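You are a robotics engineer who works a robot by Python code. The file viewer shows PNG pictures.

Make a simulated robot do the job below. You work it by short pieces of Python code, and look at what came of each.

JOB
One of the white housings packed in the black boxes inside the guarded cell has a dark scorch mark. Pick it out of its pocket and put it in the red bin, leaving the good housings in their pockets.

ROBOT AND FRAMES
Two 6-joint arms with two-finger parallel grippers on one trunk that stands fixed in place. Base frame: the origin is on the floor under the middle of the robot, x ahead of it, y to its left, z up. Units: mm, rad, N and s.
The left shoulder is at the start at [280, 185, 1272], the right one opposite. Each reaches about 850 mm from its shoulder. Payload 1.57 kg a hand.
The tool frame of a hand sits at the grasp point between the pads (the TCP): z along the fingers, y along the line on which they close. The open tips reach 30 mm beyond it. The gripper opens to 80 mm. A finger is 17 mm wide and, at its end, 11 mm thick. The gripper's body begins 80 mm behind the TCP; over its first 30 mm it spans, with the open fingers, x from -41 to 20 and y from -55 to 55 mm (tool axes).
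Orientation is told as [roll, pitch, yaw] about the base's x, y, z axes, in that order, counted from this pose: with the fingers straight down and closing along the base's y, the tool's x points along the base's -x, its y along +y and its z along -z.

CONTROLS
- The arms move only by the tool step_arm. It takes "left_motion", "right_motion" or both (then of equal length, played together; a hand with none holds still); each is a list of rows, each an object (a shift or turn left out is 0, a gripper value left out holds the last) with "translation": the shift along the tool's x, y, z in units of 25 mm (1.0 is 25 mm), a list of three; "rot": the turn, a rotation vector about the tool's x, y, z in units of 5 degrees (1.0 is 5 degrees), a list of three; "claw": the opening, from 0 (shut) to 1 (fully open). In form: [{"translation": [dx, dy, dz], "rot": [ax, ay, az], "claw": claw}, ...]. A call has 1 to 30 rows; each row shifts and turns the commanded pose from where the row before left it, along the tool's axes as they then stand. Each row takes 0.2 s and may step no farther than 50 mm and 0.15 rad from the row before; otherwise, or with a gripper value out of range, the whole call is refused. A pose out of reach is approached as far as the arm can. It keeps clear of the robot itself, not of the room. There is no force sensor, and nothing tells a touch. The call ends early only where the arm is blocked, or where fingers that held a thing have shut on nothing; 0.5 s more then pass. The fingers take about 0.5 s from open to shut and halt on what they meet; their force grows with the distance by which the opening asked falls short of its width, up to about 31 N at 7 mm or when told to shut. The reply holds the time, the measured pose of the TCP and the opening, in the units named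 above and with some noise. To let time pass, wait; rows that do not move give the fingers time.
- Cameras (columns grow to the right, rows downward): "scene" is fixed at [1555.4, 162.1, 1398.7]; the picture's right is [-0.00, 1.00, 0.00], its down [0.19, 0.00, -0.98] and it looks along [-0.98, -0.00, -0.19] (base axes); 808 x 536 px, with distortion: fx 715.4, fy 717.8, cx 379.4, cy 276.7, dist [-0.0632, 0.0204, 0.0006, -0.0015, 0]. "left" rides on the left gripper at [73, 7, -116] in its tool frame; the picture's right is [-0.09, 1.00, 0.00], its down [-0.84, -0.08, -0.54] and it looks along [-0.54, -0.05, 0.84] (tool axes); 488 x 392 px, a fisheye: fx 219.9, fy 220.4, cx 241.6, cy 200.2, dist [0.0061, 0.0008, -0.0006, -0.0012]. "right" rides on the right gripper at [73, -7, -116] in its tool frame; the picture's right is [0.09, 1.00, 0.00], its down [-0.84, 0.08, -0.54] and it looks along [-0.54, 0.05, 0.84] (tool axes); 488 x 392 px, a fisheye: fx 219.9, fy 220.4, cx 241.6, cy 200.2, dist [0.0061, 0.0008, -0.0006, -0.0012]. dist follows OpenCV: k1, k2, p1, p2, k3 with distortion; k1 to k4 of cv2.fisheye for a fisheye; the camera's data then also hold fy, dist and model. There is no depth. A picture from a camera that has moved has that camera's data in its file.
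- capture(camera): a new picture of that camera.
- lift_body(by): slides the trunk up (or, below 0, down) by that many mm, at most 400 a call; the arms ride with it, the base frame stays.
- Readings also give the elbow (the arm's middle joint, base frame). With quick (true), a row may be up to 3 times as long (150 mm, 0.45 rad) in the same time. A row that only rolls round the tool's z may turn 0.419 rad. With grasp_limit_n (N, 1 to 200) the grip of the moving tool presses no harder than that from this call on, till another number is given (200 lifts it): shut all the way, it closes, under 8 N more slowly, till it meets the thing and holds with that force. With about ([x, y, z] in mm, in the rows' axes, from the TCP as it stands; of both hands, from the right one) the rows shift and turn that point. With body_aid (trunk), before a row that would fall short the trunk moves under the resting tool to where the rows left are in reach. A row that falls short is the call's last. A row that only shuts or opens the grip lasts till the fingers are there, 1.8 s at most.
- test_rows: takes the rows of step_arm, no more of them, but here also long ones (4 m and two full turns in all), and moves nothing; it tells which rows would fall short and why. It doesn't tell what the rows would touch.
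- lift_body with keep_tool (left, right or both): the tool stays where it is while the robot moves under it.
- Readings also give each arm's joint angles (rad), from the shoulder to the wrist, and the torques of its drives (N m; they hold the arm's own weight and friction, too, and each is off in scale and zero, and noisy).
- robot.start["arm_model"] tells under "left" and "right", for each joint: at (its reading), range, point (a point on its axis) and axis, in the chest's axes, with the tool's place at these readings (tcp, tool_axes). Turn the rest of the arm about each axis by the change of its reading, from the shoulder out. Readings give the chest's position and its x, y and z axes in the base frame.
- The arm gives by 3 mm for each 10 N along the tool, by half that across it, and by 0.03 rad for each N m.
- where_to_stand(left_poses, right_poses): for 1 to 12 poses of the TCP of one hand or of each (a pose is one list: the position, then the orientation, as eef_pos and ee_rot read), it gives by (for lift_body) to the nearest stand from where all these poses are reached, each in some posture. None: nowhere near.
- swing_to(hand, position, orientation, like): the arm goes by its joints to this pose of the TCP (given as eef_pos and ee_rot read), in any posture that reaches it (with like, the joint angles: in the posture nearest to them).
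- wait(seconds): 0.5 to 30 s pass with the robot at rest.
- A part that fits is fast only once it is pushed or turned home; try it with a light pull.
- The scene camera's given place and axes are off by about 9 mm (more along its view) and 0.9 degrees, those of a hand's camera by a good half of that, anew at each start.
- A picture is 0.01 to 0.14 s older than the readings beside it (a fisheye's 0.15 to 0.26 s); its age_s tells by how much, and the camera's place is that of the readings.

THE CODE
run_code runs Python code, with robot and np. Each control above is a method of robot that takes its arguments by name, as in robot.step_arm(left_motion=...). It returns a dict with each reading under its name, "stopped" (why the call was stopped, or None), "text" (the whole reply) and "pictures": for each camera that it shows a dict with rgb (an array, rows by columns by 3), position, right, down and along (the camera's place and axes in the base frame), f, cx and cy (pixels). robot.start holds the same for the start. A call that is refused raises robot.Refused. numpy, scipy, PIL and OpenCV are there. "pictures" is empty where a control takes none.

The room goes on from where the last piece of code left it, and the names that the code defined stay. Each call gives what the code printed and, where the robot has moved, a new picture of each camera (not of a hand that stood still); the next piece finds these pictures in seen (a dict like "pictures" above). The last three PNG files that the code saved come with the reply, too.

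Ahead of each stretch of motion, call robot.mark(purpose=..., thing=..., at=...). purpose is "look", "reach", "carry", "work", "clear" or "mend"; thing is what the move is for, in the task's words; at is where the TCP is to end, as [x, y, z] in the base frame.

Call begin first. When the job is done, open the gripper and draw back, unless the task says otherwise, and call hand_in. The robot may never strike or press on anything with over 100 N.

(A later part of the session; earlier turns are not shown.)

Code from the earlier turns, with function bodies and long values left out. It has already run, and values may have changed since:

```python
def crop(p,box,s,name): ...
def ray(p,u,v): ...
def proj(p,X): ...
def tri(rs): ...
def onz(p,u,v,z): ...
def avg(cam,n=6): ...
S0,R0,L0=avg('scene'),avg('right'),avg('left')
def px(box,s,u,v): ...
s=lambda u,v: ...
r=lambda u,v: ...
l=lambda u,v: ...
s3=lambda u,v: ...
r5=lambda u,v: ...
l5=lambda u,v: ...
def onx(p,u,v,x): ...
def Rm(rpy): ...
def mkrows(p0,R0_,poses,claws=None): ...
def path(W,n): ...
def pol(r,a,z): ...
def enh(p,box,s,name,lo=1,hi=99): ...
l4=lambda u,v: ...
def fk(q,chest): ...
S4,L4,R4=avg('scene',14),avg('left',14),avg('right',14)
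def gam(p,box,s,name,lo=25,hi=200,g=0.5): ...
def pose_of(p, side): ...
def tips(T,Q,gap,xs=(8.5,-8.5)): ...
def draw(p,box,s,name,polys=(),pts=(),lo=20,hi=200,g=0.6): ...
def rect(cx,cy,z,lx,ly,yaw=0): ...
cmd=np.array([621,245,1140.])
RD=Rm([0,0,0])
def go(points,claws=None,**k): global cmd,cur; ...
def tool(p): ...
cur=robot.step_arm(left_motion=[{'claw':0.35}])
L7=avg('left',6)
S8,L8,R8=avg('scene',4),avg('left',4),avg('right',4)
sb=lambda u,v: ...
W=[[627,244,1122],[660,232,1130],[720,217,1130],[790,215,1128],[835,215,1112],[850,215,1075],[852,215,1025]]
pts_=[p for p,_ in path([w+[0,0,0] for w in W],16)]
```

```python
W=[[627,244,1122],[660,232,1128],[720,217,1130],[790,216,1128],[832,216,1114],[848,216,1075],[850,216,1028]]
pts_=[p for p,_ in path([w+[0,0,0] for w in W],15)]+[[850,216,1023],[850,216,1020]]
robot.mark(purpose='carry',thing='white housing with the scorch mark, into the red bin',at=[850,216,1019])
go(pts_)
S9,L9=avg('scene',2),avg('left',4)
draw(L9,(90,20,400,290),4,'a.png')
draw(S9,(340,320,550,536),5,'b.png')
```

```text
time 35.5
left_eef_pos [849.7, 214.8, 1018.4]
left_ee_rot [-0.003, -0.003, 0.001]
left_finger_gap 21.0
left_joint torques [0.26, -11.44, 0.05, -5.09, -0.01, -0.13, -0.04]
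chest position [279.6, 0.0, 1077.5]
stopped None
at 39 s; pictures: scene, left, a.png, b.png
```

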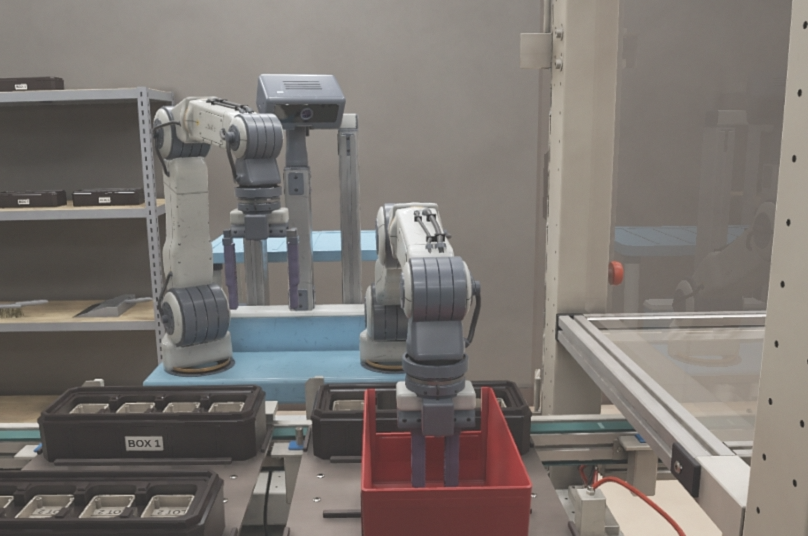

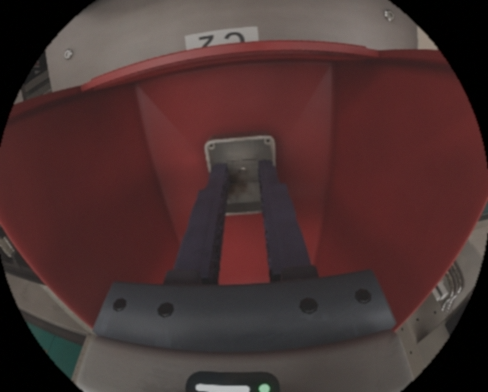

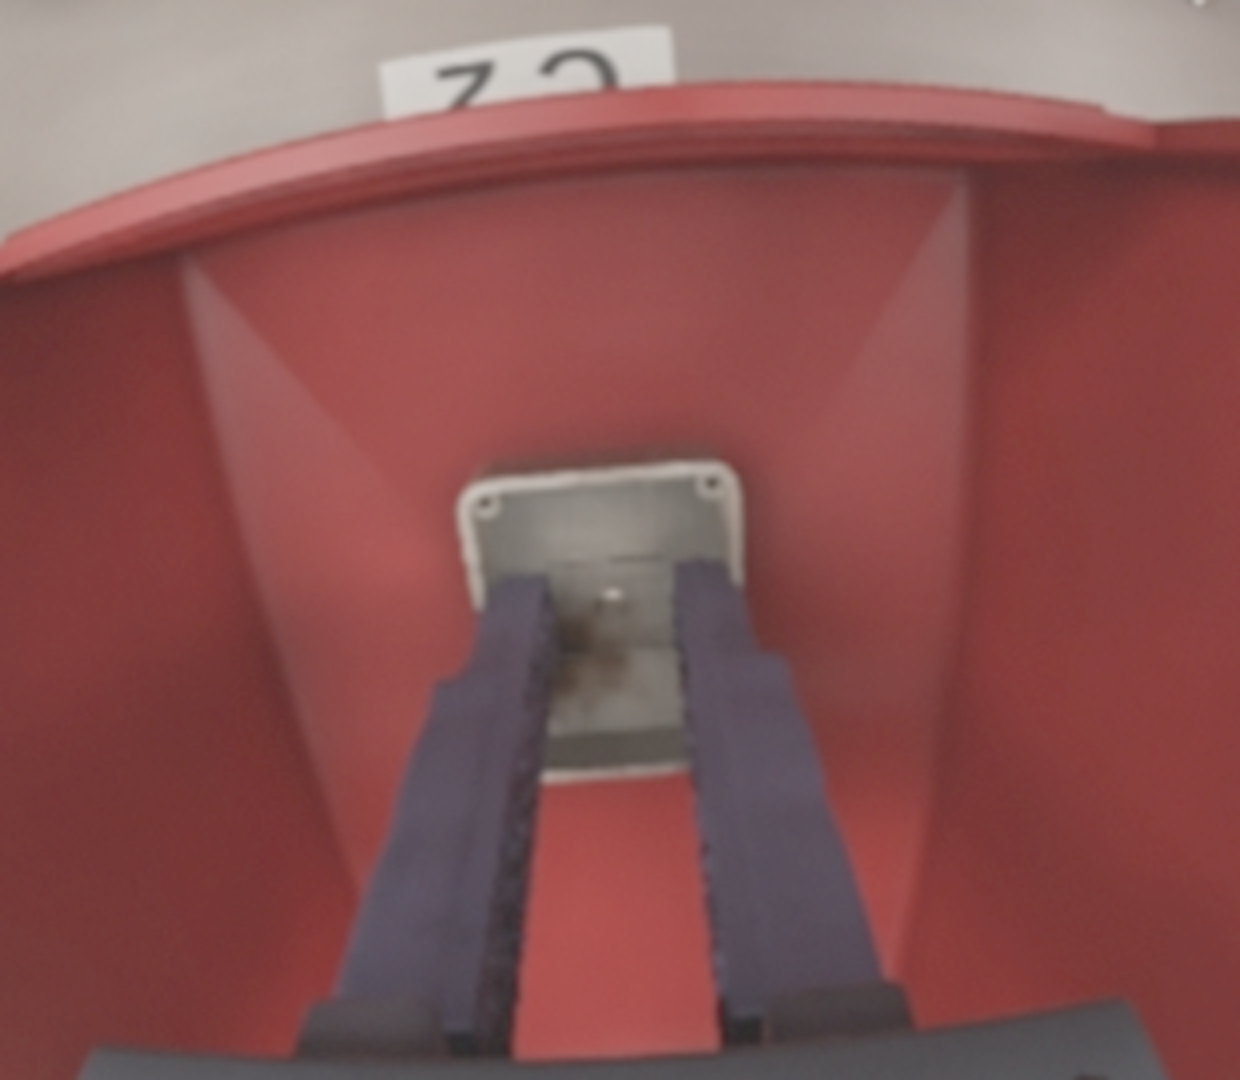

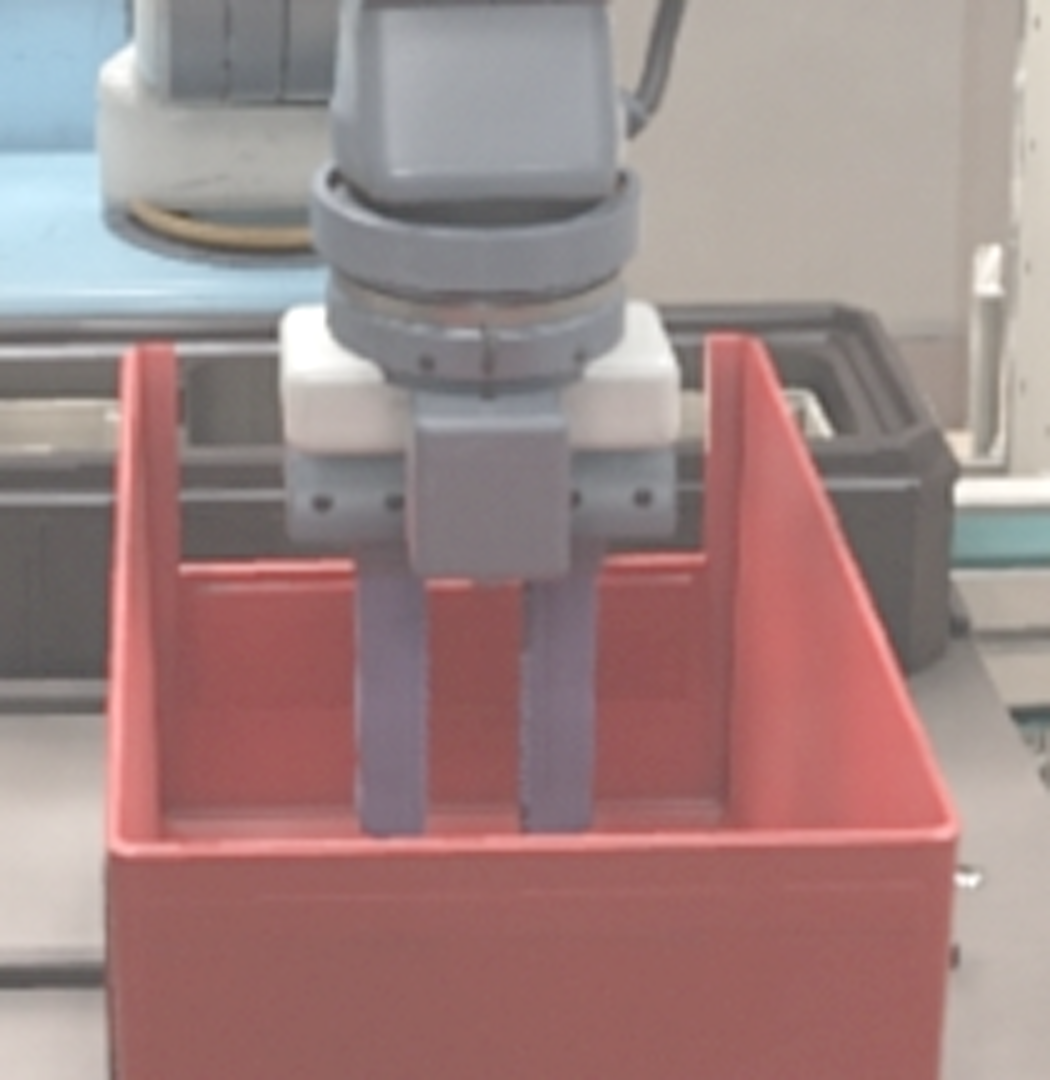

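```python
l9=lambda u,v: ray(L9,*np.add(px((90,20),4,u,v),(0,3)))
print(tri([l9(185,255),ray(S8,*sb(198,980))]),tri([l9(965,172),ray(S8,*sb(875,963))]))
l4b=lambda u,v: ray(L4,*np.add(px((160,200),8,u,v),(0,3)))
print('label',tri([l9(380,62),l4b(420,77)]),tri([l9(670,26),l4b(680,58)]))
for z in (975,980,985): print(z,onz(L9,*np.add(px((90,20),4,185,255),(0,3)),z),onz(L9,*np.add(px((90,20),4,965,172),(0,3)),z))
```

```text
(array([771.8, 148.3, 987.9]), [0.6, 0.6]) (array([771.1, 281. , 989.5]), [2.7, 2.7])
label (array([744.1, 184.1, 974.4]), [0.6, 0.6]) (array([744.3, 234.6, 973.4]), [1.6, 1.6])
975 [771.3 141.3 975. ] [770.9 283.8 975. ]
980 [771.5 143.8 980. ] [771.  281.8 980. ]
985 [771.6 146.3 985. ] [771.2 279.8 985. ]
at 39 s; pictures: none, as the robot has not moved
```

```python
robot.mark(purpose='carry',thing='white housing with the scorch mark, onto the floor of the red bin',at=[850,215,1014])
go([[850,216,1017],[850,216,1015]])
```

```text
time 40.1
left_eef_pos [849.7, 214.9, 1018.1]
left_ee_rot [-0.003, -0.003, 0.001]
left_finger_gap 21.0
left_joint torques [0.0, -7.82, -0.03, -2.24, 0.04, 0.07, 0.0]
chest position [279.3, -0.1, 1077.8]
stopped None
at 40 s; pictures: scene
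```

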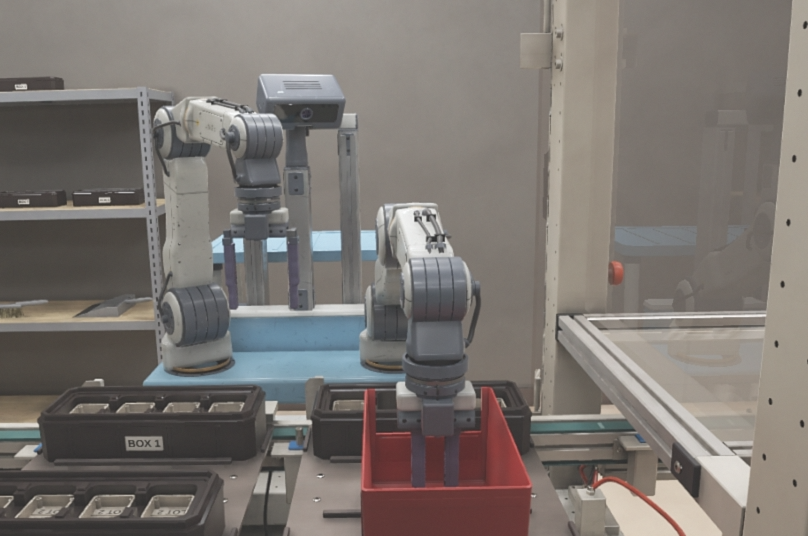

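```python
pts_=[[850,216,1015],[850,216,1026],[850,216,1046],[848,216,1076],[838,216,1110],[815,216,1143],[783,216,1170],[750,216,1190],[722,216,1202],[705,216,1208],[700,216,1210]]
cl=[0.16]*7+[1]*4
rows=mkrows(cmd,RD,[(np.array(p,float),RD) for p in pts_],cl);rows[0]={'claw':0.16}
t=robot.test_rows(left_motion=rows)['text'];print(t)
if 'short' not in t:
    robot.mark(purpose='clear',thing='white housing with the scorch mark, in the red bin',at=pts_[-1])
    cur=robot.step_arm(left_motion=rows);print(cur['text'])
    S10,L10,R10=avg('scene',4),avg('left',8),avg('right',6)
    draw(L10,(0,60,360,290),4,'a.png')
    draw(R10,(40,130,460,300),4,'b.png')
    draw(S10,(0,360,560,536),3,'c.png')
```

```text
every row is in reach
time: 45.7
left_eef_pos: [698.8, 214.1, 1208.9]
left_ee_rot: [-0.003, 0.001, 0.0]
left_finger_gap: 79.5
left_joint angles: [0.072, 0.304, 0.0, 1.203, 0.002, 1.637, -0.07]
left_joint torques: [0.12, -8.07, -0.03, -4.76, 0.04, 0.1, -0.04]
left_elbow: [410.9, 193.2, 1381.2]
right_eef_pos: [514.3, -18.4, 1173.8]
right_ee_rot: [0.0, 0.001, 0.0]
right_finger_gap: 80.0
right_joint angles: [-0.616, -0.124, 0.0, 1.843, 0.0, 1.422, 0.618]
right_joint torques: [-0.31, -5.77, 0.12, -5.31, 0.0, -0.03, 0.04]
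right_elbow: [274.4, -186.9, 1405.2]
left joints allow a turn about the tool's z of: [2.793, -2.967]
trunk travel left (down, up): [-672.0, 318.0]
chest position: [279.7, 0.0, 1077.5]
chest axes: [[1.0, 0.0, -0.0001], [0.0, 1.0, 0.0], [0.0001, 0.0, 1.0]]
at 46 s; pictures: scene, left, a.png, b.png, c.png
```

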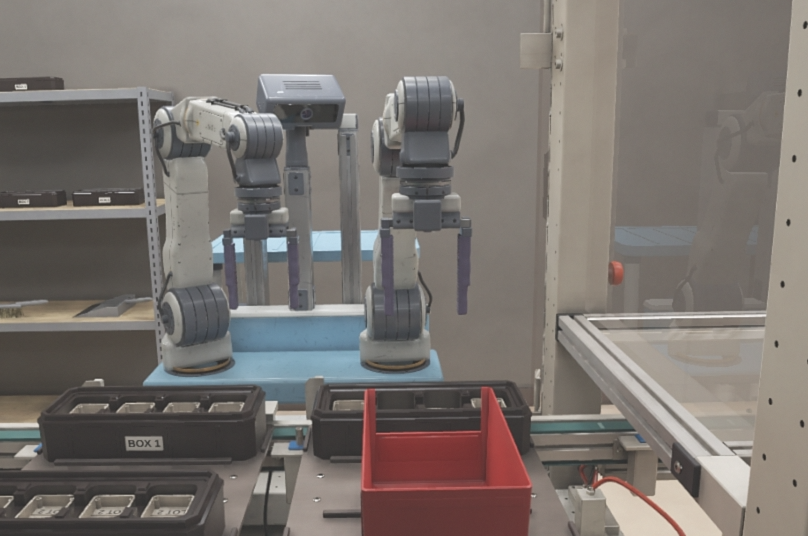

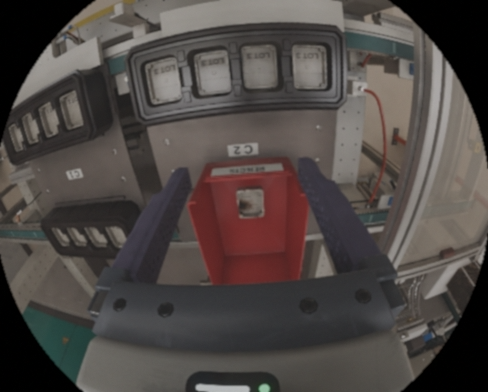

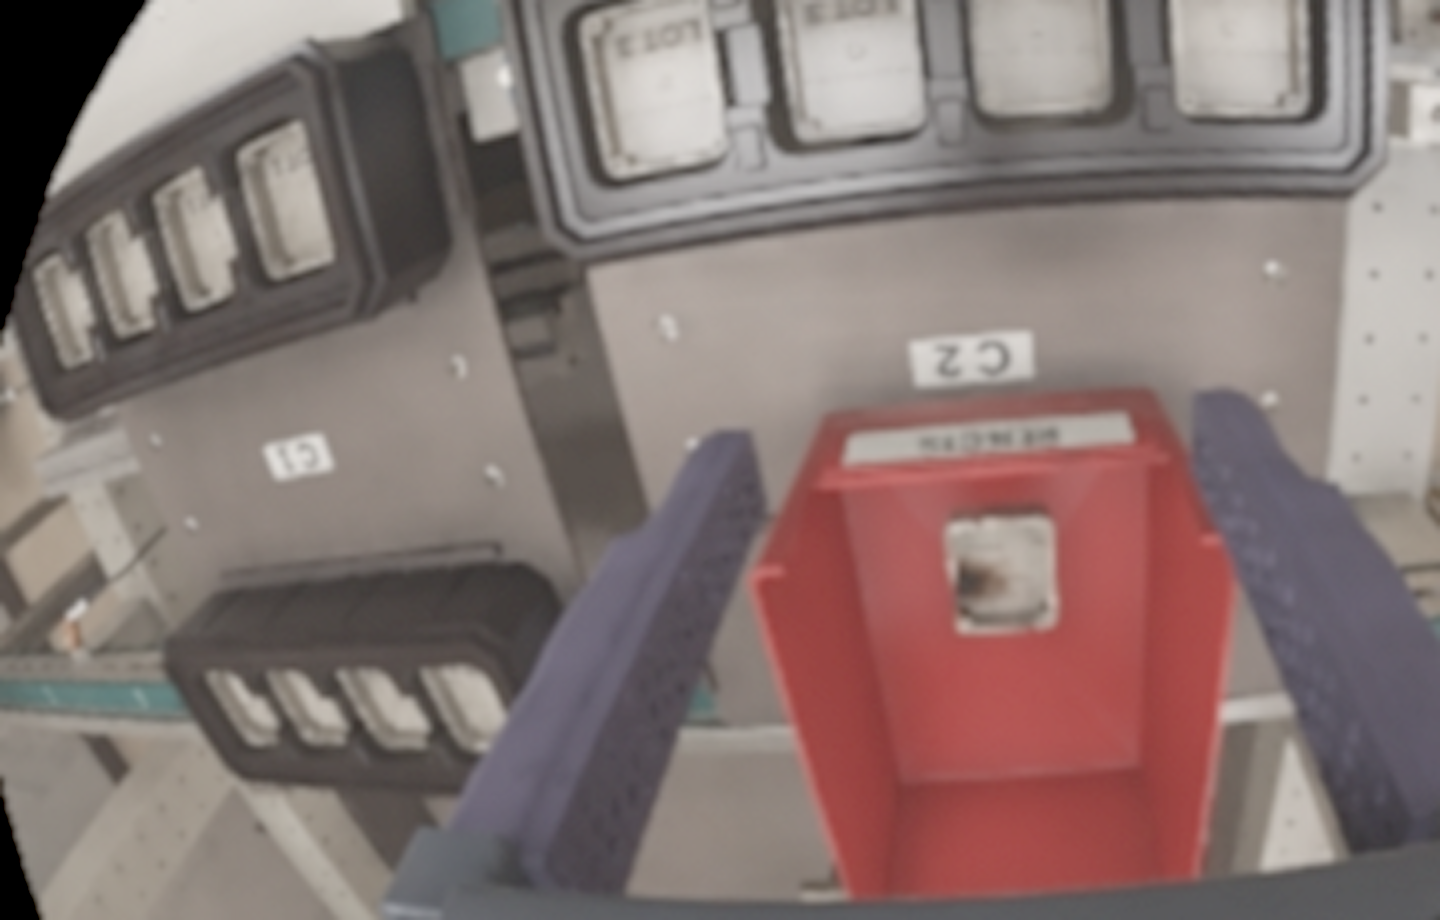

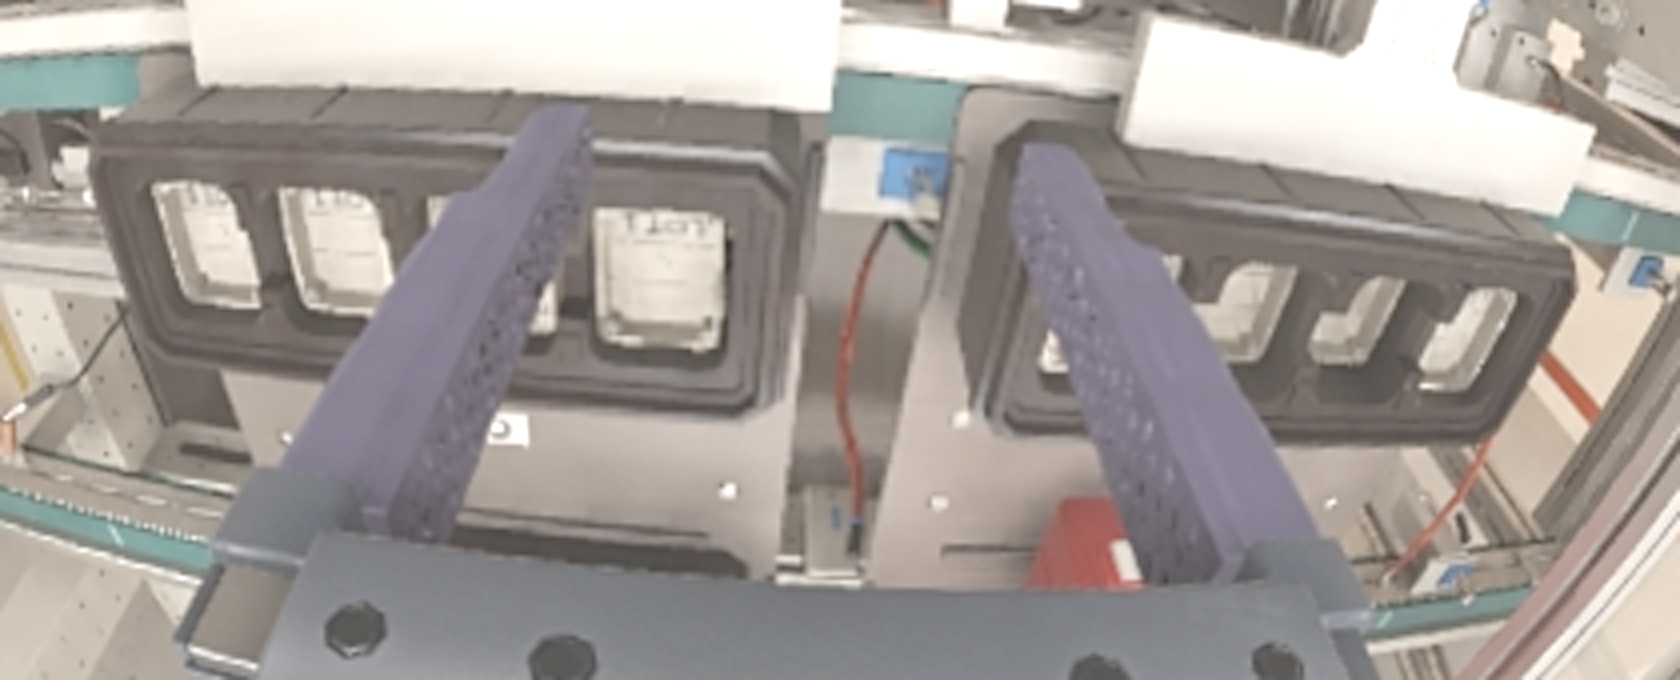

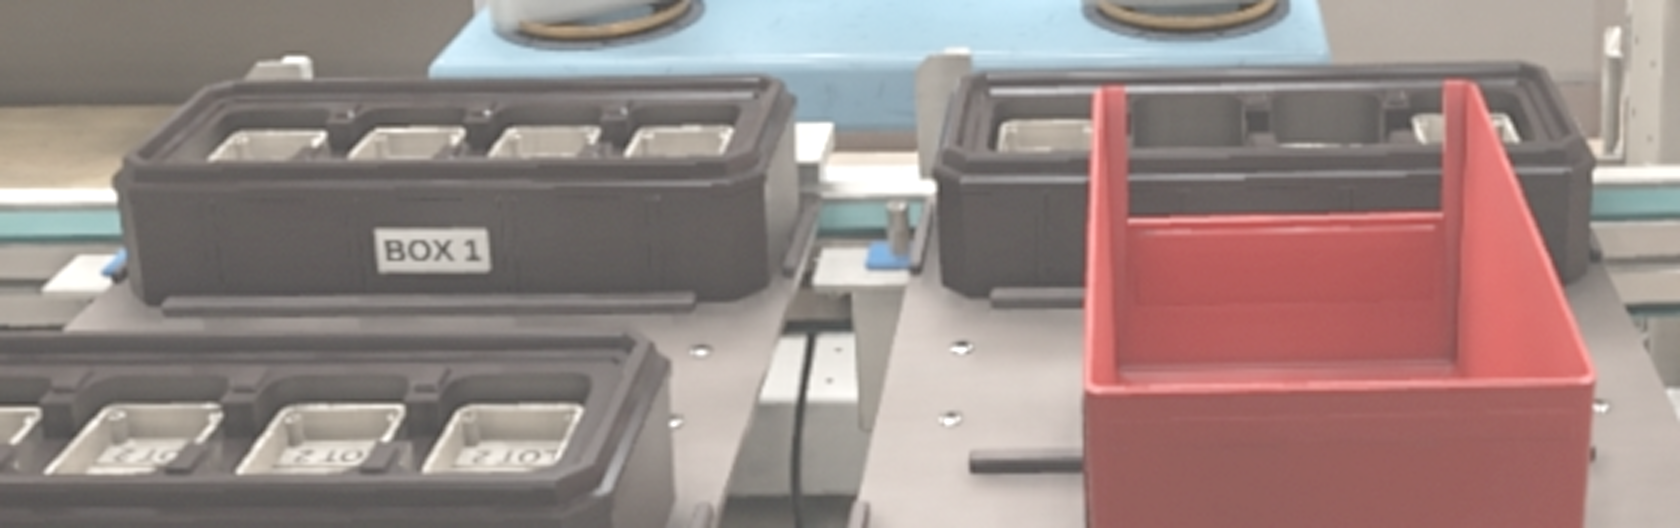

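Request:
hand_in()

```text
Handed in.
```

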